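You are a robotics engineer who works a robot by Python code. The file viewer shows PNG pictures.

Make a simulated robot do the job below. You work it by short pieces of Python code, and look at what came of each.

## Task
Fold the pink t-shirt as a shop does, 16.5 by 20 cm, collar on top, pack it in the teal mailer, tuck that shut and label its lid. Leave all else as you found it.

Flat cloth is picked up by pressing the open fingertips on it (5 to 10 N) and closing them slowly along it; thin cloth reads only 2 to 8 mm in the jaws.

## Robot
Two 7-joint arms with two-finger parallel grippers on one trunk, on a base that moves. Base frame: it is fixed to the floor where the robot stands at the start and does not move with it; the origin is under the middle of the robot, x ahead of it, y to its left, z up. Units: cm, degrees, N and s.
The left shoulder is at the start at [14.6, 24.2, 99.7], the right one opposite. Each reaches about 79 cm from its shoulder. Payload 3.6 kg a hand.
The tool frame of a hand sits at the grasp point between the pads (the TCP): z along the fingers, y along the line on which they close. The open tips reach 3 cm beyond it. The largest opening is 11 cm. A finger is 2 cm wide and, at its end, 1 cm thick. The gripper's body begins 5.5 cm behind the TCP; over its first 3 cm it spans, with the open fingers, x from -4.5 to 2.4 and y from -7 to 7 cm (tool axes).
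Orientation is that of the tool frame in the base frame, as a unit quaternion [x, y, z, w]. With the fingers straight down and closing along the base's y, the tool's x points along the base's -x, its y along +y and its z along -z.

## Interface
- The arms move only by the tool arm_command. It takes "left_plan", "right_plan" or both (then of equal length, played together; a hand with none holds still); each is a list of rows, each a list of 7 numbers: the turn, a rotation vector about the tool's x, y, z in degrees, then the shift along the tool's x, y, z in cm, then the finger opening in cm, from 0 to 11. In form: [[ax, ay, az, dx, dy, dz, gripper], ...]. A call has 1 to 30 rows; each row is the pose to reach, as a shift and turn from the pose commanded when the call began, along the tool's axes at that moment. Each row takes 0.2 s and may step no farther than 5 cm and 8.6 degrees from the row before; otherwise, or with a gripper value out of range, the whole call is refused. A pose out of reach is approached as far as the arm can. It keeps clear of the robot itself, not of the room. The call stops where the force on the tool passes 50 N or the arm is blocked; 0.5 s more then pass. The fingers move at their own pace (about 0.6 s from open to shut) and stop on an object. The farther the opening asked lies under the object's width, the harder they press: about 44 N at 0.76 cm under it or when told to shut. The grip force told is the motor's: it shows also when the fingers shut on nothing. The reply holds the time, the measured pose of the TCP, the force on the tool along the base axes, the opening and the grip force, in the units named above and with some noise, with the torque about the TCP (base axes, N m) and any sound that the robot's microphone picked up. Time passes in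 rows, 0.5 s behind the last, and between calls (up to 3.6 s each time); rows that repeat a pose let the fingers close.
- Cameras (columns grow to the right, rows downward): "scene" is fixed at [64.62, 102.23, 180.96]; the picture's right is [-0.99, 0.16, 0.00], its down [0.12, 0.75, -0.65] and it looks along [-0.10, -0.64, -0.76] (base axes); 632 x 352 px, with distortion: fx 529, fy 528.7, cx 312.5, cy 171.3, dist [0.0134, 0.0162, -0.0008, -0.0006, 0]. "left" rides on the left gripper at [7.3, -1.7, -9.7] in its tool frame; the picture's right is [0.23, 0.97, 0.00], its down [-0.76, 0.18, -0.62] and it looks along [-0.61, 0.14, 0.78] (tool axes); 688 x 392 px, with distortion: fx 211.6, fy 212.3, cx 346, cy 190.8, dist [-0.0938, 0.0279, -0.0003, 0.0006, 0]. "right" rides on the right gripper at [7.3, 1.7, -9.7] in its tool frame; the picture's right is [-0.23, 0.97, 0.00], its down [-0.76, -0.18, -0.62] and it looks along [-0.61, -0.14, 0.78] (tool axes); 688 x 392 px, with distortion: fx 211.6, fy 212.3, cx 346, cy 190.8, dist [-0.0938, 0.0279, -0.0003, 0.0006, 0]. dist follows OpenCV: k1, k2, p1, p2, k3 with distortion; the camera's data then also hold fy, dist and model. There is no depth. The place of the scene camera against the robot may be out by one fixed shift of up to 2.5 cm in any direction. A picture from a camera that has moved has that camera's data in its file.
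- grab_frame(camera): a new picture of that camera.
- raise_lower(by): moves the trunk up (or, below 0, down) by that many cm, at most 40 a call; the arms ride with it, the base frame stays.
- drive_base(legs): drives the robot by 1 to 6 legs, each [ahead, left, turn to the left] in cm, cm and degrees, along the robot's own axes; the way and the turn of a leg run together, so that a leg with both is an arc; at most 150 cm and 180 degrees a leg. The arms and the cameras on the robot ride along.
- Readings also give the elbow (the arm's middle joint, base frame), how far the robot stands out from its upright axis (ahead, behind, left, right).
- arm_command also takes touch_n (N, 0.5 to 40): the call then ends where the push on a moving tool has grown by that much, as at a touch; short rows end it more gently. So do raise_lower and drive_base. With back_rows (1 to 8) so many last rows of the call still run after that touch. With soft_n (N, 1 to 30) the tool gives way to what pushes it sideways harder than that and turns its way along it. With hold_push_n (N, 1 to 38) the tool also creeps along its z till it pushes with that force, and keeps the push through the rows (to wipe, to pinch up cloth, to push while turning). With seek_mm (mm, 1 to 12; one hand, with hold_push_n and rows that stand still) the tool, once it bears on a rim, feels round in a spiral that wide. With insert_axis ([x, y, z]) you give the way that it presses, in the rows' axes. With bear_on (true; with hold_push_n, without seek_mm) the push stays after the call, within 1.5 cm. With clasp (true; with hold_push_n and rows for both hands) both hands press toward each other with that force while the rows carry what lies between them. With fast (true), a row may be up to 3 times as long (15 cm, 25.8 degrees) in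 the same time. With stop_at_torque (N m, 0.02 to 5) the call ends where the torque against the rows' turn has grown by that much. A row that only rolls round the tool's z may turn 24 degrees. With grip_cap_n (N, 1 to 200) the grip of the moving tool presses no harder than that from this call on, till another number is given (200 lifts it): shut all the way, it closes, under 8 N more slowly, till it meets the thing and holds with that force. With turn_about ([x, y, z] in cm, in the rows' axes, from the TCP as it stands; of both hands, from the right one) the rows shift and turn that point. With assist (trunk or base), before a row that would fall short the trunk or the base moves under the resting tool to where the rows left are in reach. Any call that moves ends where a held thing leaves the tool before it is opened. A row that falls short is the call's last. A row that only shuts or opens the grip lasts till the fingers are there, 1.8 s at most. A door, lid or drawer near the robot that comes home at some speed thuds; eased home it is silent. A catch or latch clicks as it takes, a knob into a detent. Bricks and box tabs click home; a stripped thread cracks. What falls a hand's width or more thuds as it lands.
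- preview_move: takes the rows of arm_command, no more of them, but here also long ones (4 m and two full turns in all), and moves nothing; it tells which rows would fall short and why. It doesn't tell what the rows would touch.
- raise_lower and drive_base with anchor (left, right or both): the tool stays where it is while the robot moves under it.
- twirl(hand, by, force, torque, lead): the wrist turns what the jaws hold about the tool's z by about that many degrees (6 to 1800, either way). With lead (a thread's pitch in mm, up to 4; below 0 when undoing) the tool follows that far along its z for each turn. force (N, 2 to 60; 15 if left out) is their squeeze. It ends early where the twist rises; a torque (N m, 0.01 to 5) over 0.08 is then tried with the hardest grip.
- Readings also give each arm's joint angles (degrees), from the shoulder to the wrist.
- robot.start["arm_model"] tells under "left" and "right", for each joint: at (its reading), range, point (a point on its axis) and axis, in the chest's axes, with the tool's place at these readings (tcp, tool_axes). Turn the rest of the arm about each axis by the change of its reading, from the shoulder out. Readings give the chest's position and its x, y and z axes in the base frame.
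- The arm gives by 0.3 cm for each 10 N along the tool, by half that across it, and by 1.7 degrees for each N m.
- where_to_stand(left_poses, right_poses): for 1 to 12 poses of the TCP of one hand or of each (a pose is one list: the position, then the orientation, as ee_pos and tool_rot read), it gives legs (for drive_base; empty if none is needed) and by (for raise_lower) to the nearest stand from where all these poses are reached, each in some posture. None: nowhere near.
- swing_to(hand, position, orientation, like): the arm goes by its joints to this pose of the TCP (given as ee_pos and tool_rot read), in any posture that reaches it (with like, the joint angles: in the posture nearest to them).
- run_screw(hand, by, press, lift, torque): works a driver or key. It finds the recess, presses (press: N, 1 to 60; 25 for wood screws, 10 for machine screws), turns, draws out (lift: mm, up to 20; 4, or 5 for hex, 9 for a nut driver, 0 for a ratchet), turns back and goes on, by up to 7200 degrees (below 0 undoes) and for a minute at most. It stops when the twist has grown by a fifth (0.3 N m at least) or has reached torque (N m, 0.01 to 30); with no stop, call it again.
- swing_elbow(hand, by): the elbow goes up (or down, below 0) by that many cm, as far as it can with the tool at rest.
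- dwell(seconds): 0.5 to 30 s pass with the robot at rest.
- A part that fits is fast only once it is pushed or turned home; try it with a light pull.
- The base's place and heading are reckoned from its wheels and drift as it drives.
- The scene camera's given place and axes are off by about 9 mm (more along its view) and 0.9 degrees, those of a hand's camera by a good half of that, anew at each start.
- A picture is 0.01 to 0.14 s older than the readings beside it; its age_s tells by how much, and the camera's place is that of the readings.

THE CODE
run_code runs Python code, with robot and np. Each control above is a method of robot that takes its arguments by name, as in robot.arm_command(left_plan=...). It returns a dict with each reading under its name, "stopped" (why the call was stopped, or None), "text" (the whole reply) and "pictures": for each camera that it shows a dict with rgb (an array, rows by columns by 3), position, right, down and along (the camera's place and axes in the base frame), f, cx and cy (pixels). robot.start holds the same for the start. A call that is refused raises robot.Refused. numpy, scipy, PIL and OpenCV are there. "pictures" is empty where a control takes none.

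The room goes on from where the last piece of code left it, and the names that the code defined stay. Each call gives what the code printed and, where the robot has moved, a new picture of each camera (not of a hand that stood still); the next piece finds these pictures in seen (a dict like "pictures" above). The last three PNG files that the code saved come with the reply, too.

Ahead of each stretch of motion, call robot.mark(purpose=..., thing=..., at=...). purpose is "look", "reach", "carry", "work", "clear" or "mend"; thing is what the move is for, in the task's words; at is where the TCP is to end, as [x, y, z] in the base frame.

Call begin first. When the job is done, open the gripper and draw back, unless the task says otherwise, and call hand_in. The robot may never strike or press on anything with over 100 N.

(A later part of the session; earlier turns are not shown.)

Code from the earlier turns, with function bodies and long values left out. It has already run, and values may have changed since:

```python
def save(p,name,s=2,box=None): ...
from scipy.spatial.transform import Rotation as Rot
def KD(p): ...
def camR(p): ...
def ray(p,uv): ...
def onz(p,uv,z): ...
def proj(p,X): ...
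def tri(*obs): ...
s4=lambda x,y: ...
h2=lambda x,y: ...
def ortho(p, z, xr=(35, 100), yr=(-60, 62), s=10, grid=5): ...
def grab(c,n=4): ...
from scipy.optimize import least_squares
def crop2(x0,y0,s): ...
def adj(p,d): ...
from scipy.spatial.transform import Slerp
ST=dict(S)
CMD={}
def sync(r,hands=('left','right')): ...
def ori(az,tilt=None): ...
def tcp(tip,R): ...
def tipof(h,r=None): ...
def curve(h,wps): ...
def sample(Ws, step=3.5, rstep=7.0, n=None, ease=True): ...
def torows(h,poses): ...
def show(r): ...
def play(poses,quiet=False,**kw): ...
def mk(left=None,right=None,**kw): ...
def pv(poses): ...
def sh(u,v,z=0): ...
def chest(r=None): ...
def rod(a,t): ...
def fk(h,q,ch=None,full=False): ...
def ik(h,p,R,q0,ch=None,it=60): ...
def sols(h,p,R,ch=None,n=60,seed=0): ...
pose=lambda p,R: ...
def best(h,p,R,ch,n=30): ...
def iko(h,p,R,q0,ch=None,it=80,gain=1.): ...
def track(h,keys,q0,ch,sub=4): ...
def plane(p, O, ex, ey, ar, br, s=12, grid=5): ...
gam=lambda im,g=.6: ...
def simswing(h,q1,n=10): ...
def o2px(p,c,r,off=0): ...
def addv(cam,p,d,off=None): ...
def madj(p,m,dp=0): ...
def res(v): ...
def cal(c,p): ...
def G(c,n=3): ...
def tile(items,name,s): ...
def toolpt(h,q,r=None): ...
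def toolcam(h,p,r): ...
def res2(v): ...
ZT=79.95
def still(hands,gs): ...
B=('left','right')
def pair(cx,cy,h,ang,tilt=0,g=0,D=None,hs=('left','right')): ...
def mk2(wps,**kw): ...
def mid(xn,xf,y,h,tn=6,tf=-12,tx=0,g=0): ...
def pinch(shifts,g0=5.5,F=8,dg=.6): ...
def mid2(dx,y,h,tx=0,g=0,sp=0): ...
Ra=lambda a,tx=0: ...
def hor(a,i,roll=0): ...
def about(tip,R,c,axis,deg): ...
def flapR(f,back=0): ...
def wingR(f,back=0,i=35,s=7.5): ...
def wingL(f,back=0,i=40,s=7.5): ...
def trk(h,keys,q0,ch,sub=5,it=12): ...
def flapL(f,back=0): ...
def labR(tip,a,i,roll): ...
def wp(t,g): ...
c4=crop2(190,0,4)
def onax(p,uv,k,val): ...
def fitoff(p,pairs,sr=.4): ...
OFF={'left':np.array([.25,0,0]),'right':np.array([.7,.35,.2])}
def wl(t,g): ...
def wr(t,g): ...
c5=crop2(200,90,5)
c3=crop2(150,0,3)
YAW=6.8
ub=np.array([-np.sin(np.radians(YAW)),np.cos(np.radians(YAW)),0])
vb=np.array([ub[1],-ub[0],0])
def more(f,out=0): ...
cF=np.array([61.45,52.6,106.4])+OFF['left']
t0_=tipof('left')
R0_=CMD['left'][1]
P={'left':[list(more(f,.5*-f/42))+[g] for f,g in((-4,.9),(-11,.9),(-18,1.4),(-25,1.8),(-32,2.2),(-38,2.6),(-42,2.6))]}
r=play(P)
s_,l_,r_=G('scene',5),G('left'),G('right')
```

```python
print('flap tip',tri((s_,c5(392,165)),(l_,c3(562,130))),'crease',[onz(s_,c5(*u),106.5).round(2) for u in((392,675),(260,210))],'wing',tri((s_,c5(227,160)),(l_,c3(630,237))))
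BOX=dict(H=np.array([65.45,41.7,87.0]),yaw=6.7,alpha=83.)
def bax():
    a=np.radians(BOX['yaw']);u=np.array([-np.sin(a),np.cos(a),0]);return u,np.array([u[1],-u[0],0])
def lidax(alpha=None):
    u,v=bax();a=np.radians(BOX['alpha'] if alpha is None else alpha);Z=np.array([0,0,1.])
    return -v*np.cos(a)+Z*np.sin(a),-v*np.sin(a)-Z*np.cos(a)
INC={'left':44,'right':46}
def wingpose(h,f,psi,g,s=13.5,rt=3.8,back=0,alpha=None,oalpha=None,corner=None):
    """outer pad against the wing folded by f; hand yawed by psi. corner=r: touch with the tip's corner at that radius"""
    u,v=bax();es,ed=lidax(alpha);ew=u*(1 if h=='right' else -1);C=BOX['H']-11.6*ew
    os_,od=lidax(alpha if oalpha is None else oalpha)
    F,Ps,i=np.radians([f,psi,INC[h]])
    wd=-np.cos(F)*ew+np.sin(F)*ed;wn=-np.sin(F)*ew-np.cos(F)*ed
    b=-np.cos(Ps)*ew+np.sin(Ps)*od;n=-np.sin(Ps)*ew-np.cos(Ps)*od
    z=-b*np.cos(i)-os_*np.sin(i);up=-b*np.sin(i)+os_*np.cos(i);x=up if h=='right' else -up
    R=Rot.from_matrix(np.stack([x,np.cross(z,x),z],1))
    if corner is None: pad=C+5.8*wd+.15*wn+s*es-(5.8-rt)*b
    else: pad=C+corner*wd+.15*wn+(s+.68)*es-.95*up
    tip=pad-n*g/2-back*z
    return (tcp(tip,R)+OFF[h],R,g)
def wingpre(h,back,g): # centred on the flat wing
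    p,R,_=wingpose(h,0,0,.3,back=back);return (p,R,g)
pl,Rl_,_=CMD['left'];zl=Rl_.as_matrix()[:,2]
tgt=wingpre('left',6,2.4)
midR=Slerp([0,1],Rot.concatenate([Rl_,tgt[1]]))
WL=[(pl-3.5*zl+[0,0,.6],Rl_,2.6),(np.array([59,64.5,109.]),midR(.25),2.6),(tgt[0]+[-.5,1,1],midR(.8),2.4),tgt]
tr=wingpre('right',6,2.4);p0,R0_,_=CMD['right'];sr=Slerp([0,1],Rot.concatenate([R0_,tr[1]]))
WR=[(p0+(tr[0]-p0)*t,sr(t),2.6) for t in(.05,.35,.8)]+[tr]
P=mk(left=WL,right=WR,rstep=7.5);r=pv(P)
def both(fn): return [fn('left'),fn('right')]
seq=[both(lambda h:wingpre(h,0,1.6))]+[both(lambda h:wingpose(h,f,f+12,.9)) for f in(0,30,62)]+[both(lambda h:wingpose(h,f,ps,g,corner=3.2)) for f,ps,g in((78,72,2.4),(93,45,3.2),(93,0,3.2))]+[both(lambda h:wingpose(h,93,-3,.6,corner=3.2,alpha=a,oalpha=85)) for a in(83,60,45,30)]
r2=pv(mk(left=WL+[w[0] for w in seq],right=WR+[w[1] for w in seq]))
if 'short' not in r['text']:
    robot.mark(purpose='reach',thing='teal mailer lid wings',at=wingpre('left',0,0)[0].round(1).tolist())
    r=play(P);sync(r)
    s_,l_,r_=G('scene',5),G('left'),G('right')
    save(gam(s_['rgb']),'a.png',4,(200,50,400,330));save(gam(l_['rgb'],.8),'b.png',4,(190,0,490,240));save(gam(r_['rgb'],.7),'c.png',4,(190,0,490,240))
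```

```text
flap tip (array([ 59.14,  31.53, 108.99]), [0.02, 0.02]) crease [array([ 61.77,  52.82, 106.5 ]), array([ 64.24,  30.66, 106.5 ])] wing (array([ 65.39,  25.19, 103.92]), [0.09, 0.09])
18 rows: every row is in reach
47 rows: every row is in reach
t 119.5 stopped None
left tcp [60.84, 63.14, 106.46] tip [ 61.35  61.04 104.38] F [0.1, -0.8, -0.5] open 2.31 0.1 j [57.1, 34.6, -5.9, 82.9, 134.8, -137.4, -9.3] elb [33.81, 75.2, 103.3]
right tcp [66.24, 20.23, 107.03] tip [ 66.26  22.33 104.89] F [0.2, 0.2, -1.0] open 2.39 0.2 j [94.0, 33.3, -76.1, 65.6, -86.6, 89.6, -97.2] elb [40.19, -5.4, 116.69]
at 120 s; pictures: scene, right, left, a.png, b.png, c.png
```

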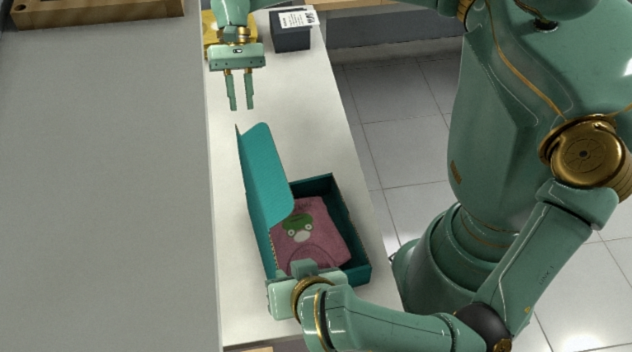

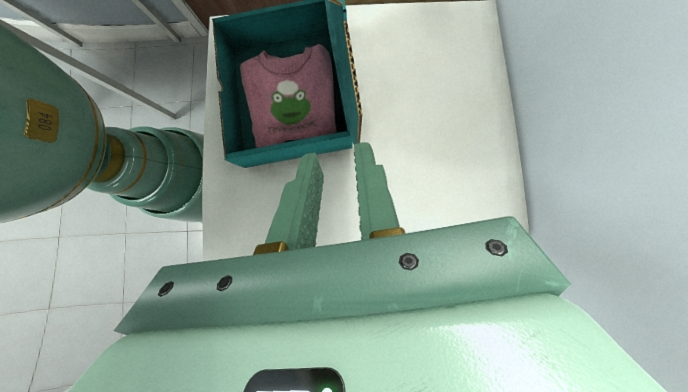

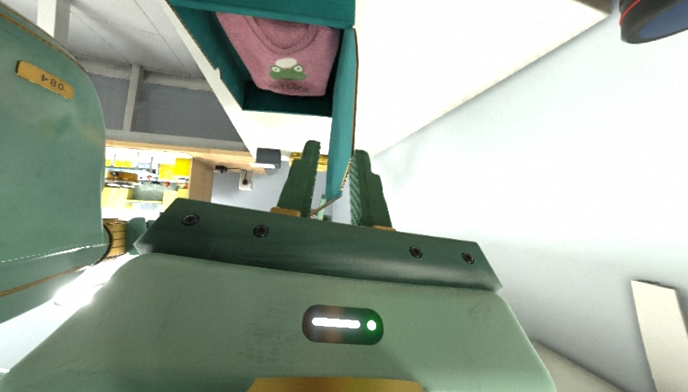

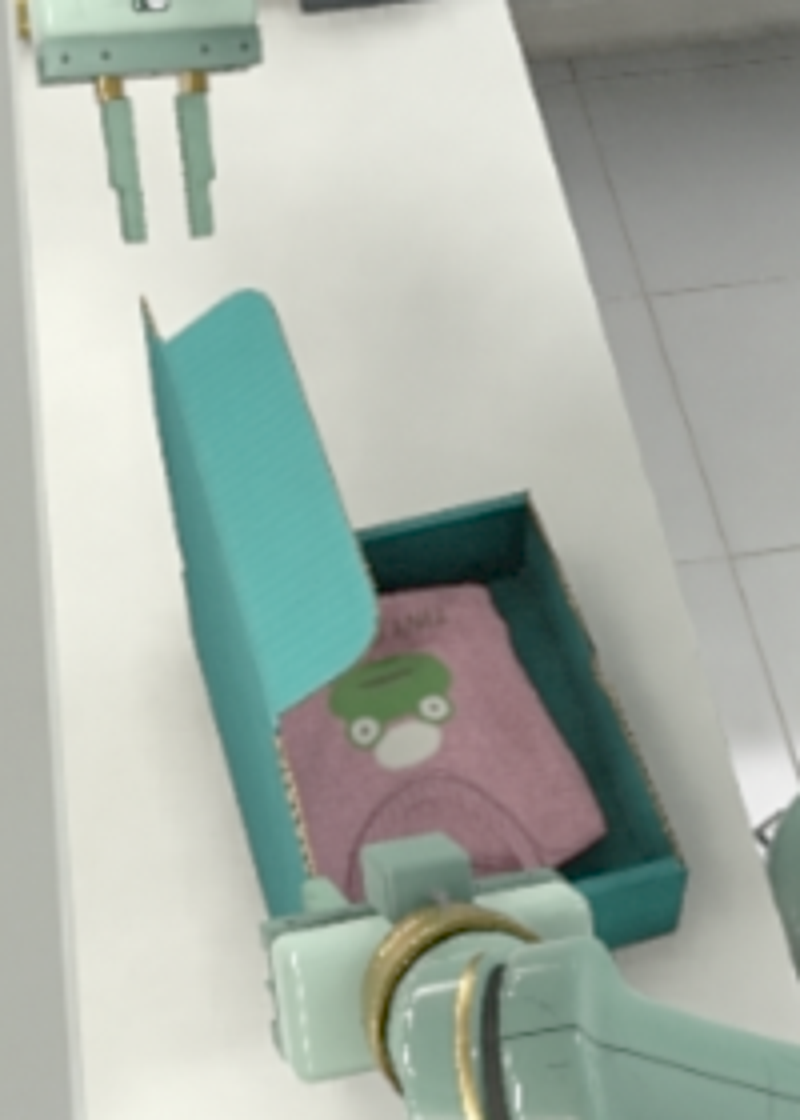

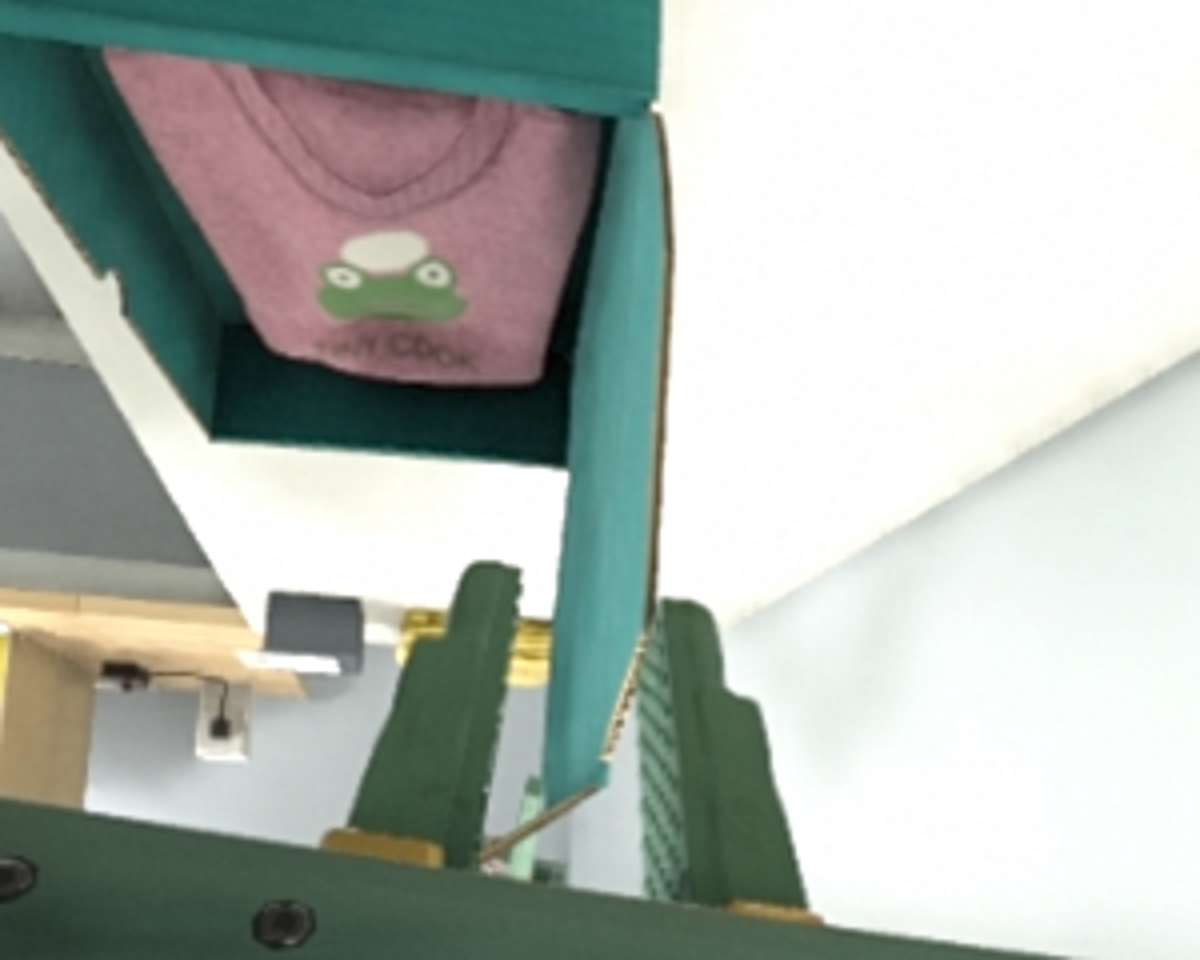

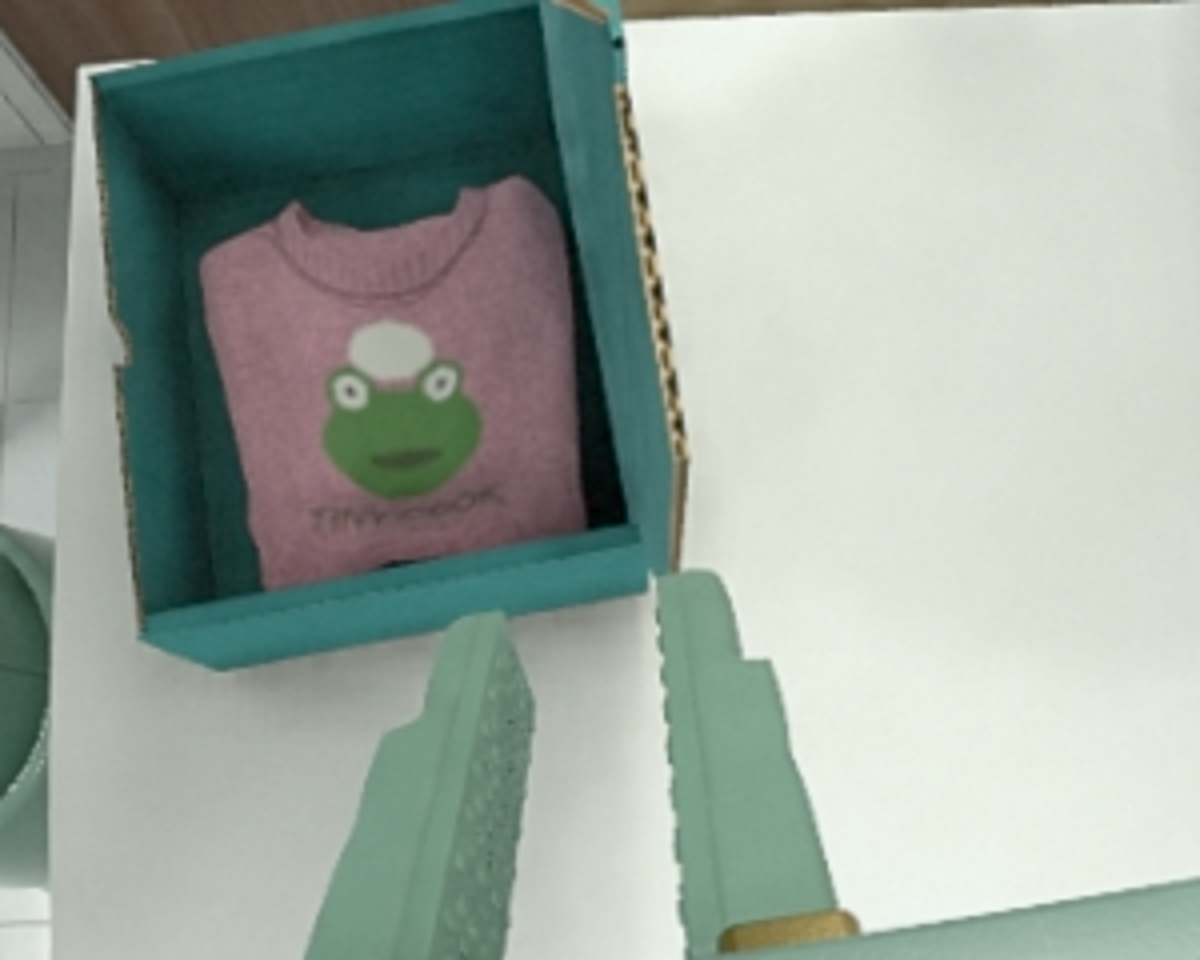

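```python
def bpt(b,kind,*a):
    H=np.array([b[0],b[1],87.]);y=np.radians(b[2]);u=np.array([-np.sin(y),np.cos(y),0]);v=np.array([u[1],-u[0],0]);Z=np.array([0,0,1.]);al=np.radians(b[3])
    es=-v*np.cos(al)+Z*np.sin(al);ed=-v*np.sin(al)-Z*np.cos(al)
    if kind=='b': return H+a[0]*v+a[1]*u+(a[2]-87)*Z
    if kind=='l': return H+a[0]*u+a[1]*es+(a[2] if len(a)>2 else 0)*ed
def fitbox(ob,b0=None,pa=30):
    b0=np.array(b0 if b0 is not None else [*BOX['H'][:2],BOX['yaw'],BOX['alpha']])
    def f(v):
        r=[]
        for cam,p,pt,uv in ob:
            d=np.zeros(6) if cam=='scene' else v[4:10] if cam=='left' else v[10:16]
            r+=list((proj(adj(p,d),bpt(v[:4],*pt))[0]-uv)/(.6 if cam=='scene' else 1.))
        return np.r_[r,(v[:4]-b0)/[5,5,20,pa],(v[4:7]+OFF['left'])/.4,v[7:10]/.5,(v[10:13]+OFF['right'])/.4,v[13:16]/.5]
    o=least_squares(f,np.r_[b0,np.zeros(12)]);v=o.x
    print('box',v[:4].round(2),'res',np.round(o.fun[:2*len(ob)],1).tolist())
    out={}
    for h,d in(('left',v[4:10]),('right',v[10:16])):
        ps=[p for c,p,_,_ in ob if c==h]
        if ps:
            t=tipof(h);real=ps[0]['position']+d[:3]+Rot.from_rotvec(np.radians(d[3:])).apply(t-ps[0]['position']);out[h]=t-real;print(h,'told-real',out[h].round(2),d[3:].round(2))
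    return v[:4],out
cs=crop2(200,50,4)
ob=[('scene',s_,('b',-19.9,-12.7,86.9),cs(527,490)),('scene',s_,('b',-19.9,12.7,86.9),cs(688,872)),('scene',s_,('b',-19.9,12.7,79.95),cs(676,930)),
('scene',s_,('l',-17.4,17.1),cs(143,295)),('scene',s_,('l',-11.25,19.6),cs(168,344)),('scene',s_,('l',11.25,19.6),cs(281,714)),
('left',l_,('b',-19.9,-12.7,86.9),c4(210,440)),('left',l_,('l',17.4,17.1),c4(652,622)),('left',l_,('l',11.6,19.0),c4(606,762)),('left',l_,('b',-.2,12.7,86.9),c4(655,103)),
('right',r_,('b',-19.9,-12.7,86.9),c4(140,636)),('right',r_,('b',-19.9,-12.7,79.95),c4(220,670)),('right',r_,('b',-19.9,12.7,86.9),c4(91,78)),('right',r_,('l',-17.4,17.1),c4(683,460)),('right',r_,('l',-11.6,19.0),c4(621,88))]
b,of=fitbox(ob)
```

```text
box [65.32 42.51  7.85 88.34] res [0.2, 0.8, 0.1, -1.8, 0.1, 1.9, 0.3, -1.7, -0.9, -1.4, -0.2, 1.8, 1.3, -0.0, -0.0, 2.1, -0.1, -1.6, -1.0, -1.0, 0.1, 0.3, 0.9, 0.6, 0.6, -0.1, -0.4, 0.3, -0.2, -0.6]
left told-real [ 0.6   0.19 -0.22] [0.65 0.32 0.45]
right told-real [0.57 0.46 0.21] [-0.52 -1.24  0.01]
at 120 s; pictures: none, as the robot has not moved
```

```python
BOX.update(H=np.array([65.33,42.35,87.]),yaw=7.7,alpha=88.2);bb=[65.33,42.35,7.7,88.2]
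for h,p,uv,sg in(('left',l_,c4(652,622),1),('right',r_,c4(683,460),-1)):
    m=bpt(bb,'l',sg*17.4,17.1);o,d=ray(p,uv);q=o+d*((m+OFF[h]-o)@d);print(h,'model',m.round(2),'seen in told frame',q.round(2),(q-m).round(2))
print(onz(s_,cs(143,295),104).round(2),onz(s_,cs(168,344),106.5).round(2),onz(s_,cs(281,714),106.5).round(2),bpt(bb,'l',-11.25,19.5).round(2),bpt(bb,'l',11.25,19.5).round(2))
```

```text
left model [ 62.47  59.52 104.09] seen in told frame [ 63.08  59.75 103.7 ] [ 0.61  0.23 -0.39]
right model [ 67.13  25.03 104.09] seen in told frame [ 67.79  25.64 104.41] [0.66 0.6  0.32]
[ 67.26  25.39 104.  ] [ 66.21  31.43 106.5 ] [ 63.18  53.31 106.5 ] [ 66.23  31.12 106.49] [ 63.22  53.42 106.49]
at 120 s; pictures: none, as the robot has not moved
```

```python
OFF={'left':np.array([.6,.15,-.2]),'right':np.array([.6,.45,.25])}
def rows2(fns): return {h:[list(fn(h)) for fn in fns] for h in B}
robot.mark(purpose='reach',thing='teal mailer lid wings',at=wingpre('left',0,0)[0].round(1).tolist())
r=play(mk2([both(lambda h:wingpre(h,4.2,2.4)),both(lambda h:wingpre(h,0,1.7))],step=1.8),quiet=True);print(r['left_ft_force'],r['right_ft_force'])
robot.mark(purpose='work',thing='teal mailer lid wings',at=wingpose('left',62,74,.9)[0].round(1).tolist())
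P=rows2([lambda h:wingpose(h,-2,4,.9)]+[(lambda h,f=f:wingpose(h,f,f+min(12,9+f),.9)) for f in(1,6,12,18,24,30,36,42,48,54,59,62)])
r=play(P)
s_,l_,r_=G('scene',5),G('left'),G('right')
save(gam(s_['rgb']),'a.png',4,(200,50,440,330))
```

```text
[0.1, -0.6, -0.6] [0.3, -0.2, -0.7]
t 124.1 stopped stopped in row 12 (right hand): the held thing left the tool; the commanded pose is now the measured one
left tcp [58.45, 56.57, 102.33] tip [ 60.59  55.96 100.32] F [0.5, 2.2, 0.4] open 0.9 2.0 j [34.2, 18.8, -5.8, 125.9, 68.8, -121.6, 48.3] elb [27.92, 67.51, 92.72]
right tcp [62.56, 27.47, 102.75] tip [ 64.41  28.57 100.66] F [0.8, -2.6, -0.7] open 0.86 2.3 j [88.5, 34.8, -81.5, 108.4, -150.2, 72.9, 27.7] elb [39.52, -6.1, 113.81]
at 124 s; pictures: scene, right, left, a.png
```

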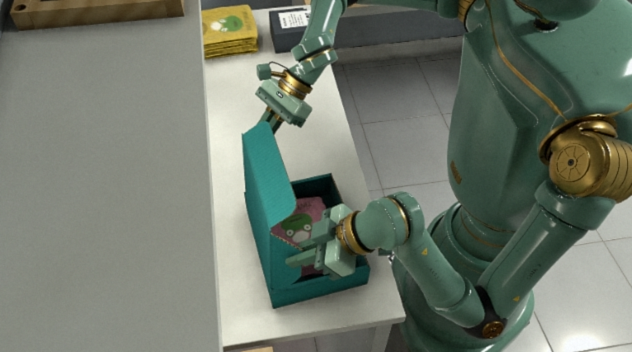

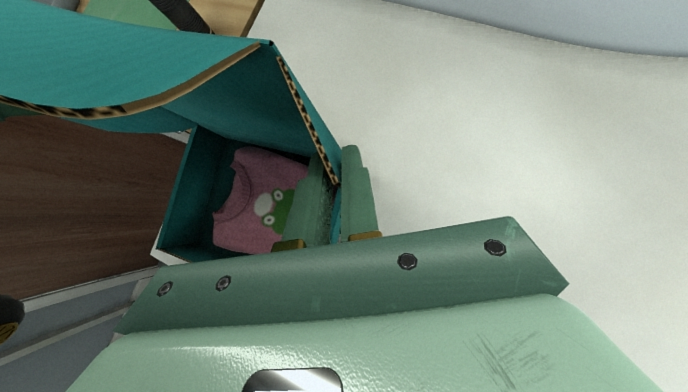

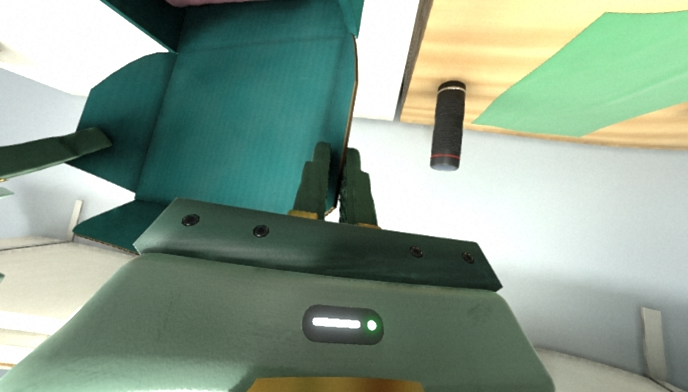

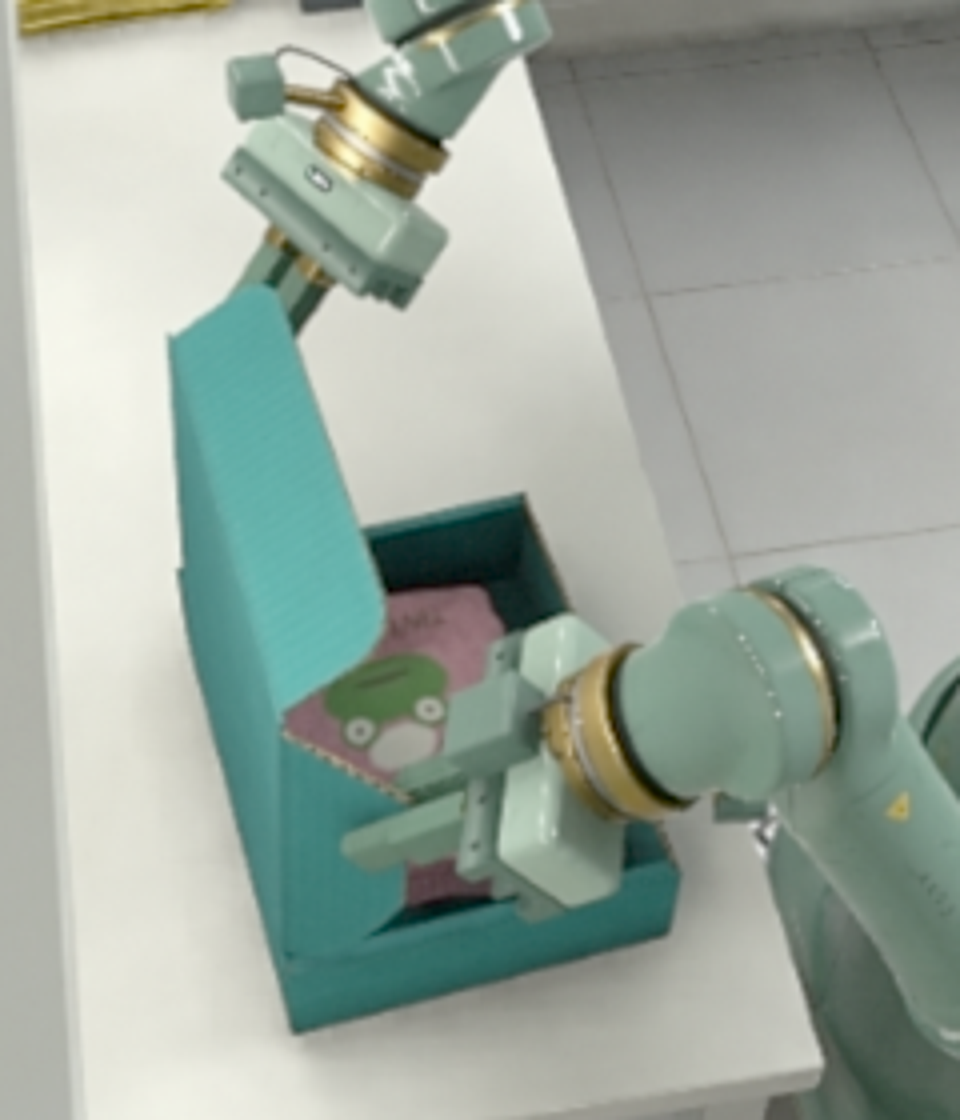

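```python
ob=[('scene',s_,('b',-19.9,-12.7,86.9),cs(522,494)),('scene',s_,('b',-19.9,12.7,86.9),cs(681,875)),('scene',s_,('b',-19.9,12.7,79.95),cs(670,935)),('scene',s_,('b',.15,12.7,79.95),cs(295,1032)),
('scene',s_,('l',-11.25,19.4),cs(177,338)),('scene',s_,('l',11.25,19.4),cs(284,714))]
b,_=fitbox(ob)
BOX.update(H=np.array([b[0],b[1],87.]),yaw=b[2],alpha=b[3])
u,v=bax();es,ed=lidax()
def inlid(h,p):
    ew=u*(1 if h=='right' else -1);q=p-(BOX['H']-11.6*ew);return np.array([q@ew,q@ed,q@es]).round(2)
print('left wing corner',inlid('left',onz(s_,cs(407,800),103.7)))
for h in B: print(h,'tip (w,d,s)',inlid(h,tipof(h)-OFF[h]),'plan',inlid(h,(lambda w:w[0]+3*w[1].as_matrix()[:,2])(wingpose(h,57,69,.9))-OFF[h]),np.degrees((CMD[h][1].inv()*wingpose(h,57,69,.9)[1]).as_rotvec()).round(1))
```

```text
box [65.63 42.26  7.03 86.39] res [1.7, -0.8, -0.5, -2.2, -0.7, 0.7, -0.4, 1.8, -0.3, -0.1, 0.3, 0.3]
left wing corner [-3.43  4.34 17.01]
left tip (w,d,s) [-2.54  3.08 13.74] plan [-2.15  3.08 13.5 ] [-2.4 -1.5 -0.8]
right tip (w,d,s) [-2.2   2.68 13.61] plan [-2.15  3.08 13.5 ] [-2.9  1.4  1.8]
at 124 s; pictures: none, as the robot has not moved
```

```python
BOX['yaw']=7.3
seq=[both(lambda h:wingpose(h,60,71,.9)),both(lambda h:wingpose(h,69,72,1.4))]+[both(lambda h:wingpose(h,f,ps,g,corner=3.2)) for f,ps,g in((80,68,2.4),(91,56,3.3),(96,38,3.3),(97,15,3.3),(97,-3,3.3))]
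P=mk2(seq,step=.9,rstep=6.5);r=pv(P)
def playon(P,**kw):
    import re
    while True:
        r=play(P,quiet=True,**kw)
        if r['stopped'] and 'held thing left' in r['stopped']:
            k=int(re.search(r'row (\d+)',r['stopped']).group(1));print('resume after',r['stopped'])
            P={h:v[max(k-2,1):] for h,v in P.items()}
            if len(next(iter(P.values()))): continue
        show(r);return r
if 'short' not in r['text']:
    robot.mark(purpose='work',thing='teal mailer lid wings',at=seq[-1][0][0].round(1).tolist())
    r=playon(P)
    s_,l_,r_=G('scene',5),G('left'),G('right')
    save(gam(s_['rgb']),'a.png',4,(200,50,440,330))
```

```text
17 rows: every row is in reach
t 127.8 stopped None
left tcp [58.87, 55.93, 102.12] tip [ 59.16  53.8  100.03] F [-0.2, 2.2, -0.4] open 3.19 0.1 j [50.5, 30.4, -10.8, 91.6, 128.2, -128.7, -9.0] elb [32.79, 73.0, 99.9]
right tcp [62.48, 27.86, 102.63] tip [ 62.26  29.93 100.47] F [0.4, -2.5, -0.9] open 3.17 0.1 j [90.8, 28.8, -80.1, 73.5, -84.8, 80.4, -86.9] elb [41.09, -3.11, 114.82]
at 128 s; pictures: scene, right, left, a.png
```

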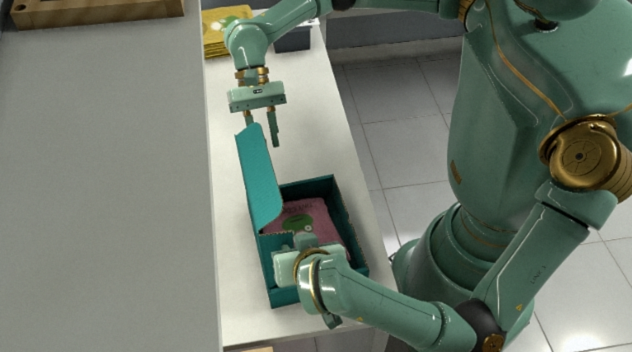

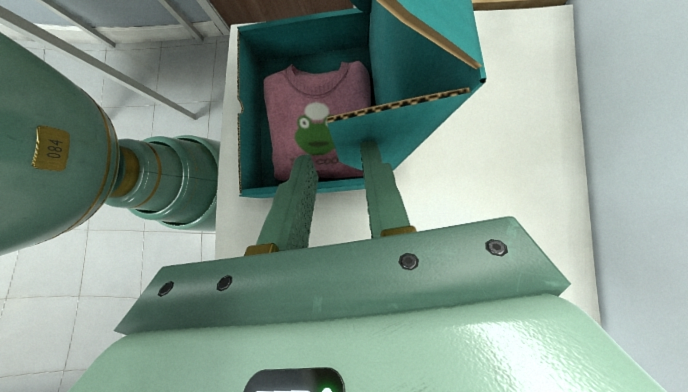

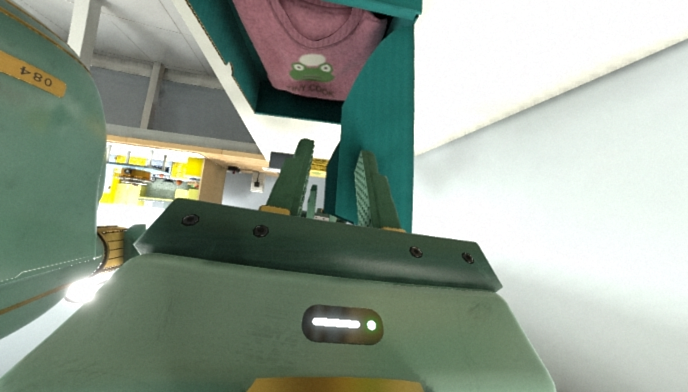

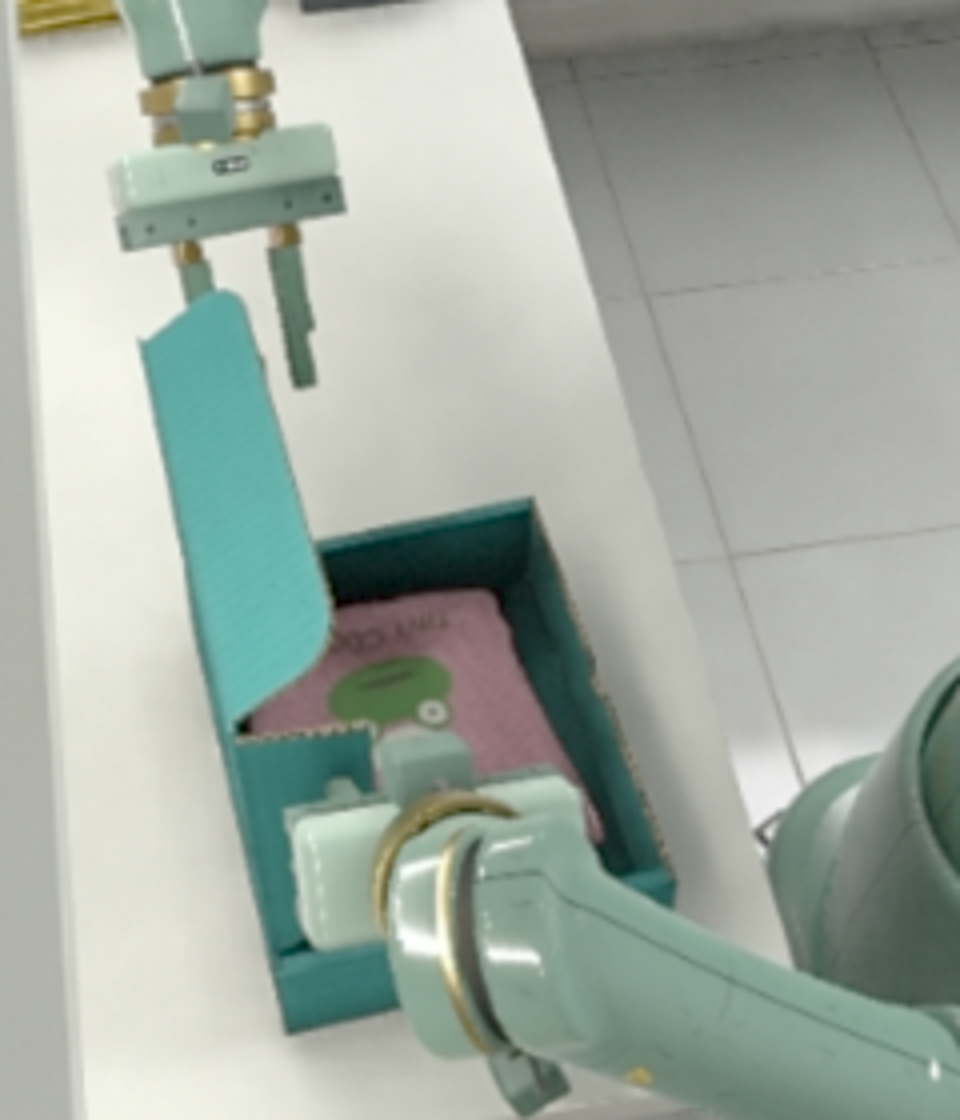

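```python
ob=[('scene',s_,('b',-19.9,-12.6,86.9),cs(532,497)),('scene',s_,('b',-19.9,12.6,86.9),cs(677,885)),('scene',s_,('b',.15,12.6,79.95),cs(287,1034)),
('scene',s_,('l',-11.25,19.4),cs(146,343)),('scene',s_,('l',11.25,19.4),cs(234,722))]
b,_=fitbox(ob)
BOX.update(H=np.array([b[0],b[1],87.]),yaw=b[2],alpha=b[3]);u,v=bax();es,ed=lidax()
print('left wing',inlid('left',onz(s_,cs(374,727),104.1)),inlid('left',onz(s_,cs(238,740),105.9)))
ro=adj(r_,np.r_[-OFF['right'],0,0,0]);lo=adj(l_,np.r_[-OFF['left'],0,0,0])
print('right wing',inlid('right',onz(ro,(327,118),104.15)),inlid('right',onz(ro,(469,90),106)))
def corners(h):
    R=CMD[h][1].as_matrix();g=ST[h+'_opening'];t=tipof(h)-OFF[h]
    return [inlid(h,t+a*R[:,0]+c*R[:,1]).tolist() for a in(-.95,.95) for c in(-g/2,g/2)]
for h in B: print(h,corners(h))
save(gam(r_['rgb'],.7),'b.png',4,(210,0,510,240));save(gam(l_['rgb'],.6),'c.png',4,(190,0,490,240))
```

```text
box [65.66 42.21  5.33 91.57] res [1.3, 0.9, -0.8, -2.4, -0.6, 0.6, 0.1, -0.3, 0.1, 1.1]
left wing [ 0.29  5.78 16.95] [-0.1   0.02 18.91]
right wing [ 0.44  5.67 17.  ] [ 0.17  0.04 19.01]
left [[0.19, 8.03, 13.6], [0.24, 4.85, 13.88], [-1.14, 7.88, 12.24], [-1.08, 4.7, 12.53]]
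right [[-1.52, 6.98, 12.28], [-1.24, 3.83, 12.57], [-0.16, 7.22, 13.59], [0.12, 4.07, 13.87]]
at 128 s; pictures: b.png, c.png
```

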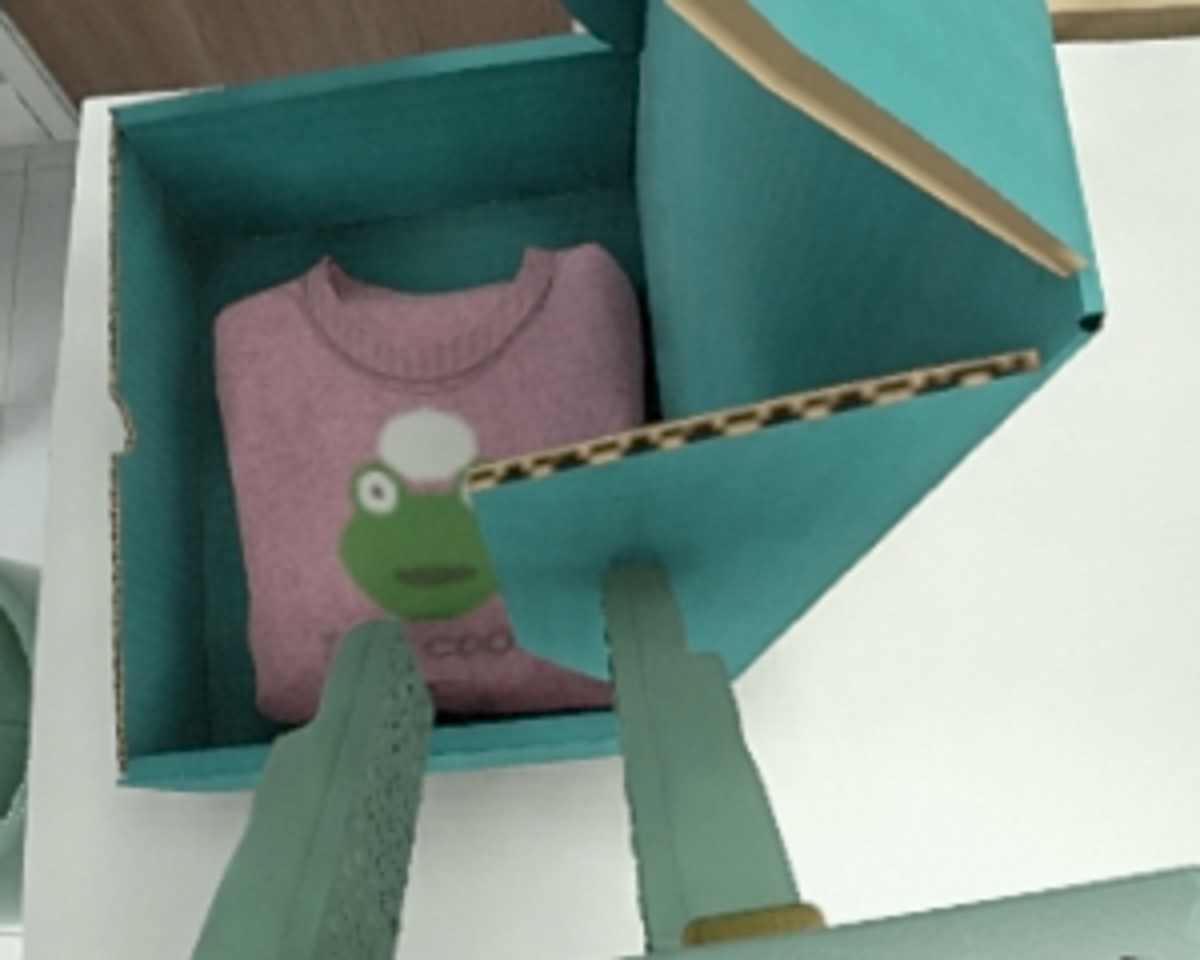

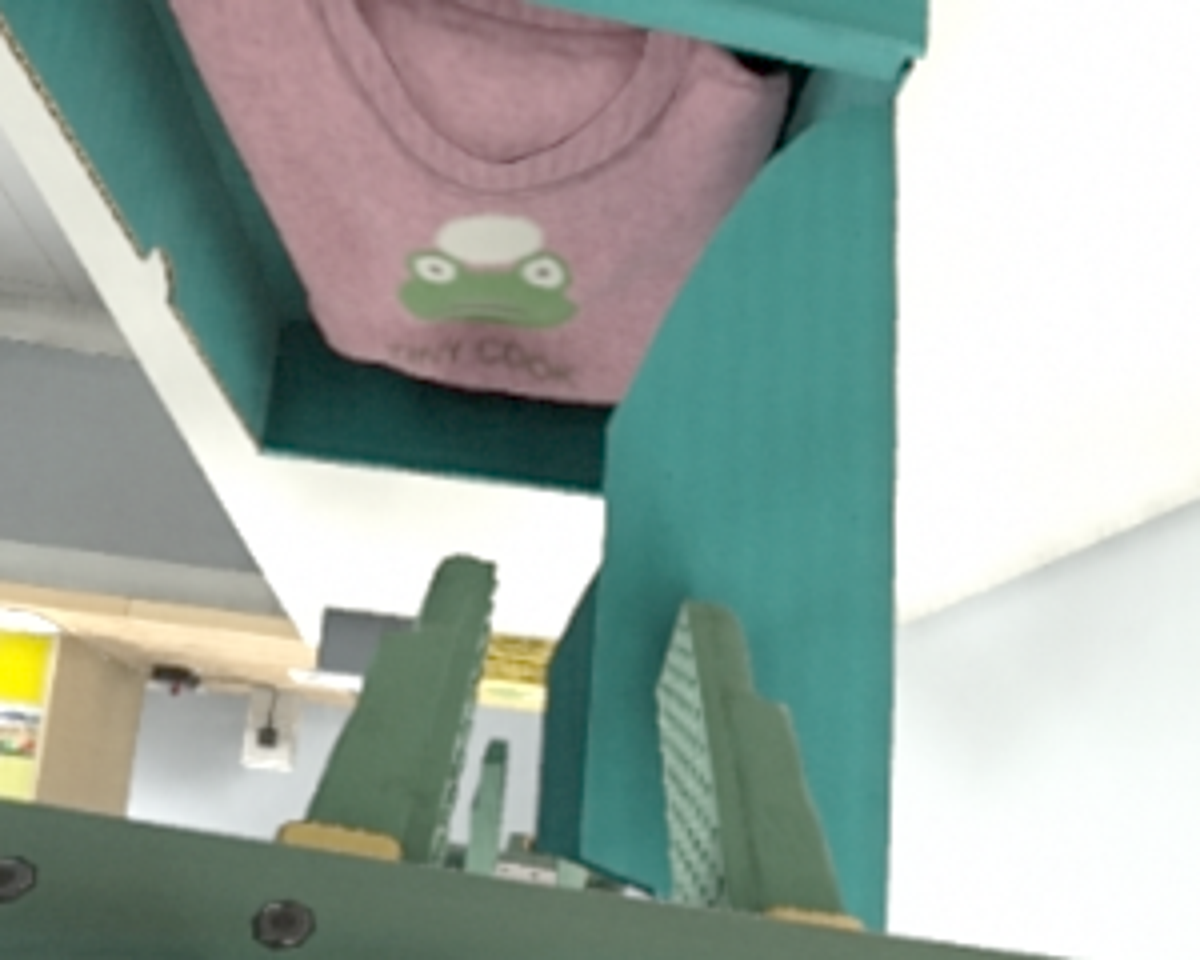

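```python
K={}
for h in B:
    R=CMD[h][1];M=R.as_matrix();g=ST[h+'_opening'];t=CMD[h][0]+3*M[:,2]
    sy=np.sign(M[:,1]@v);sx=np.sign(M[2,0]);loc=np.array([.95*sx,sy*g/2,3.])
    c=t+.95*sx*M[:,0]+sy*g/2*M[:,1]
    K[h]=dict(c=c,R=R,sx=sx,sy=sy,H=BOX['H']+OFF[h],a0=BOX['alpha'],ew=u*(1 if h=='right' else -1),u=u.copy())
def low(h,alpha,g,dpsi=5,push=.12,out=0):
    k=K[h];c=k['H']+Rot.from_rotvec(-k['u']*np.radians(k['a0']-alpha)).apply(k['c']-k['H'])+k['ew']*(push-out)
    R=Rot.from_rotvec([0,0,np.radians(dpsi if h=='right' else -dpsi)])*k['R']
    return (c-R.apply([.95*k['sx'],k['sy']*g/2,3.]),R,g)
for h in B:
    p,R,g=low(h,91.5,3.2);print(h,'front finger w',inlid(h,p+R.apply([.95*K[h]['sx'],-K[h]['sy']*1.6,3])-OFF[h]),'at 45:',low(h,45,.6)[0].round(1))
a0=BOX['alpha']
seq=[(a0-1,3.2,2.5),(a0-4,2.6,5),(a0-9,1.9,5),(a0-15,1.3,5),(a0-21,.7,5),(a0-27,.7,5),(a0-33,.7,5),(a0-38,.7,5),(a0-42,.7,5),(47,.7,5)]
P={h:[list(low(h,a,g,d)) for a,g,d in seq] for h in B};r=pv(P)
if 'short' not in r['text']:
    robot.mark(purpose='work',thing='teal mailer lid',at=low('left',28,.7)[0].round(1).tolist())
    r=playon(P)
    s_,l_,r_=G('scene',5),G('left'),G('right')
    save(gam(s_['rgb']),'a.png',4,(200,50,440,330));save(gam(r_['rgb'],.7),'b.png',4,(210,0,510,240));save(gam(l_['rgb'],.6),'c.png',4,(190,0,490,240))
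```

```text
left front finger w [ 0.12  8.12 13.52] at 45: [51.7 55.  94.5]
right front finger w [-0.28  7.32 13.55] at 45: [55.  27.4 95.6]
10 rows: every row is in reach
t 130.3 stopped None
left tcp [51.87, 55.0, 94.95] tip [51.99 52.85 92.86] F [-0.1, -0.5, -0.9] open 0.78 0.2 j [32.0, 30.1, -5.1, 104.8, 125.7, -127.0, -15.0] elb [26.01, 73.1, 94.5]
right tcp [55.21, 27.37, 96.03] tip [54.8  29.41 93.87] F [0.5, 0.0, -0.7] open 0.73 0.1 j [82.1, 36.8, -81.4, 91.1, -87.2, 72.0, -82.9] elb [38.31, -7.01, 110.99]
at 130 s; pictures: scene, right, left, a.png, b.png, c.png
```

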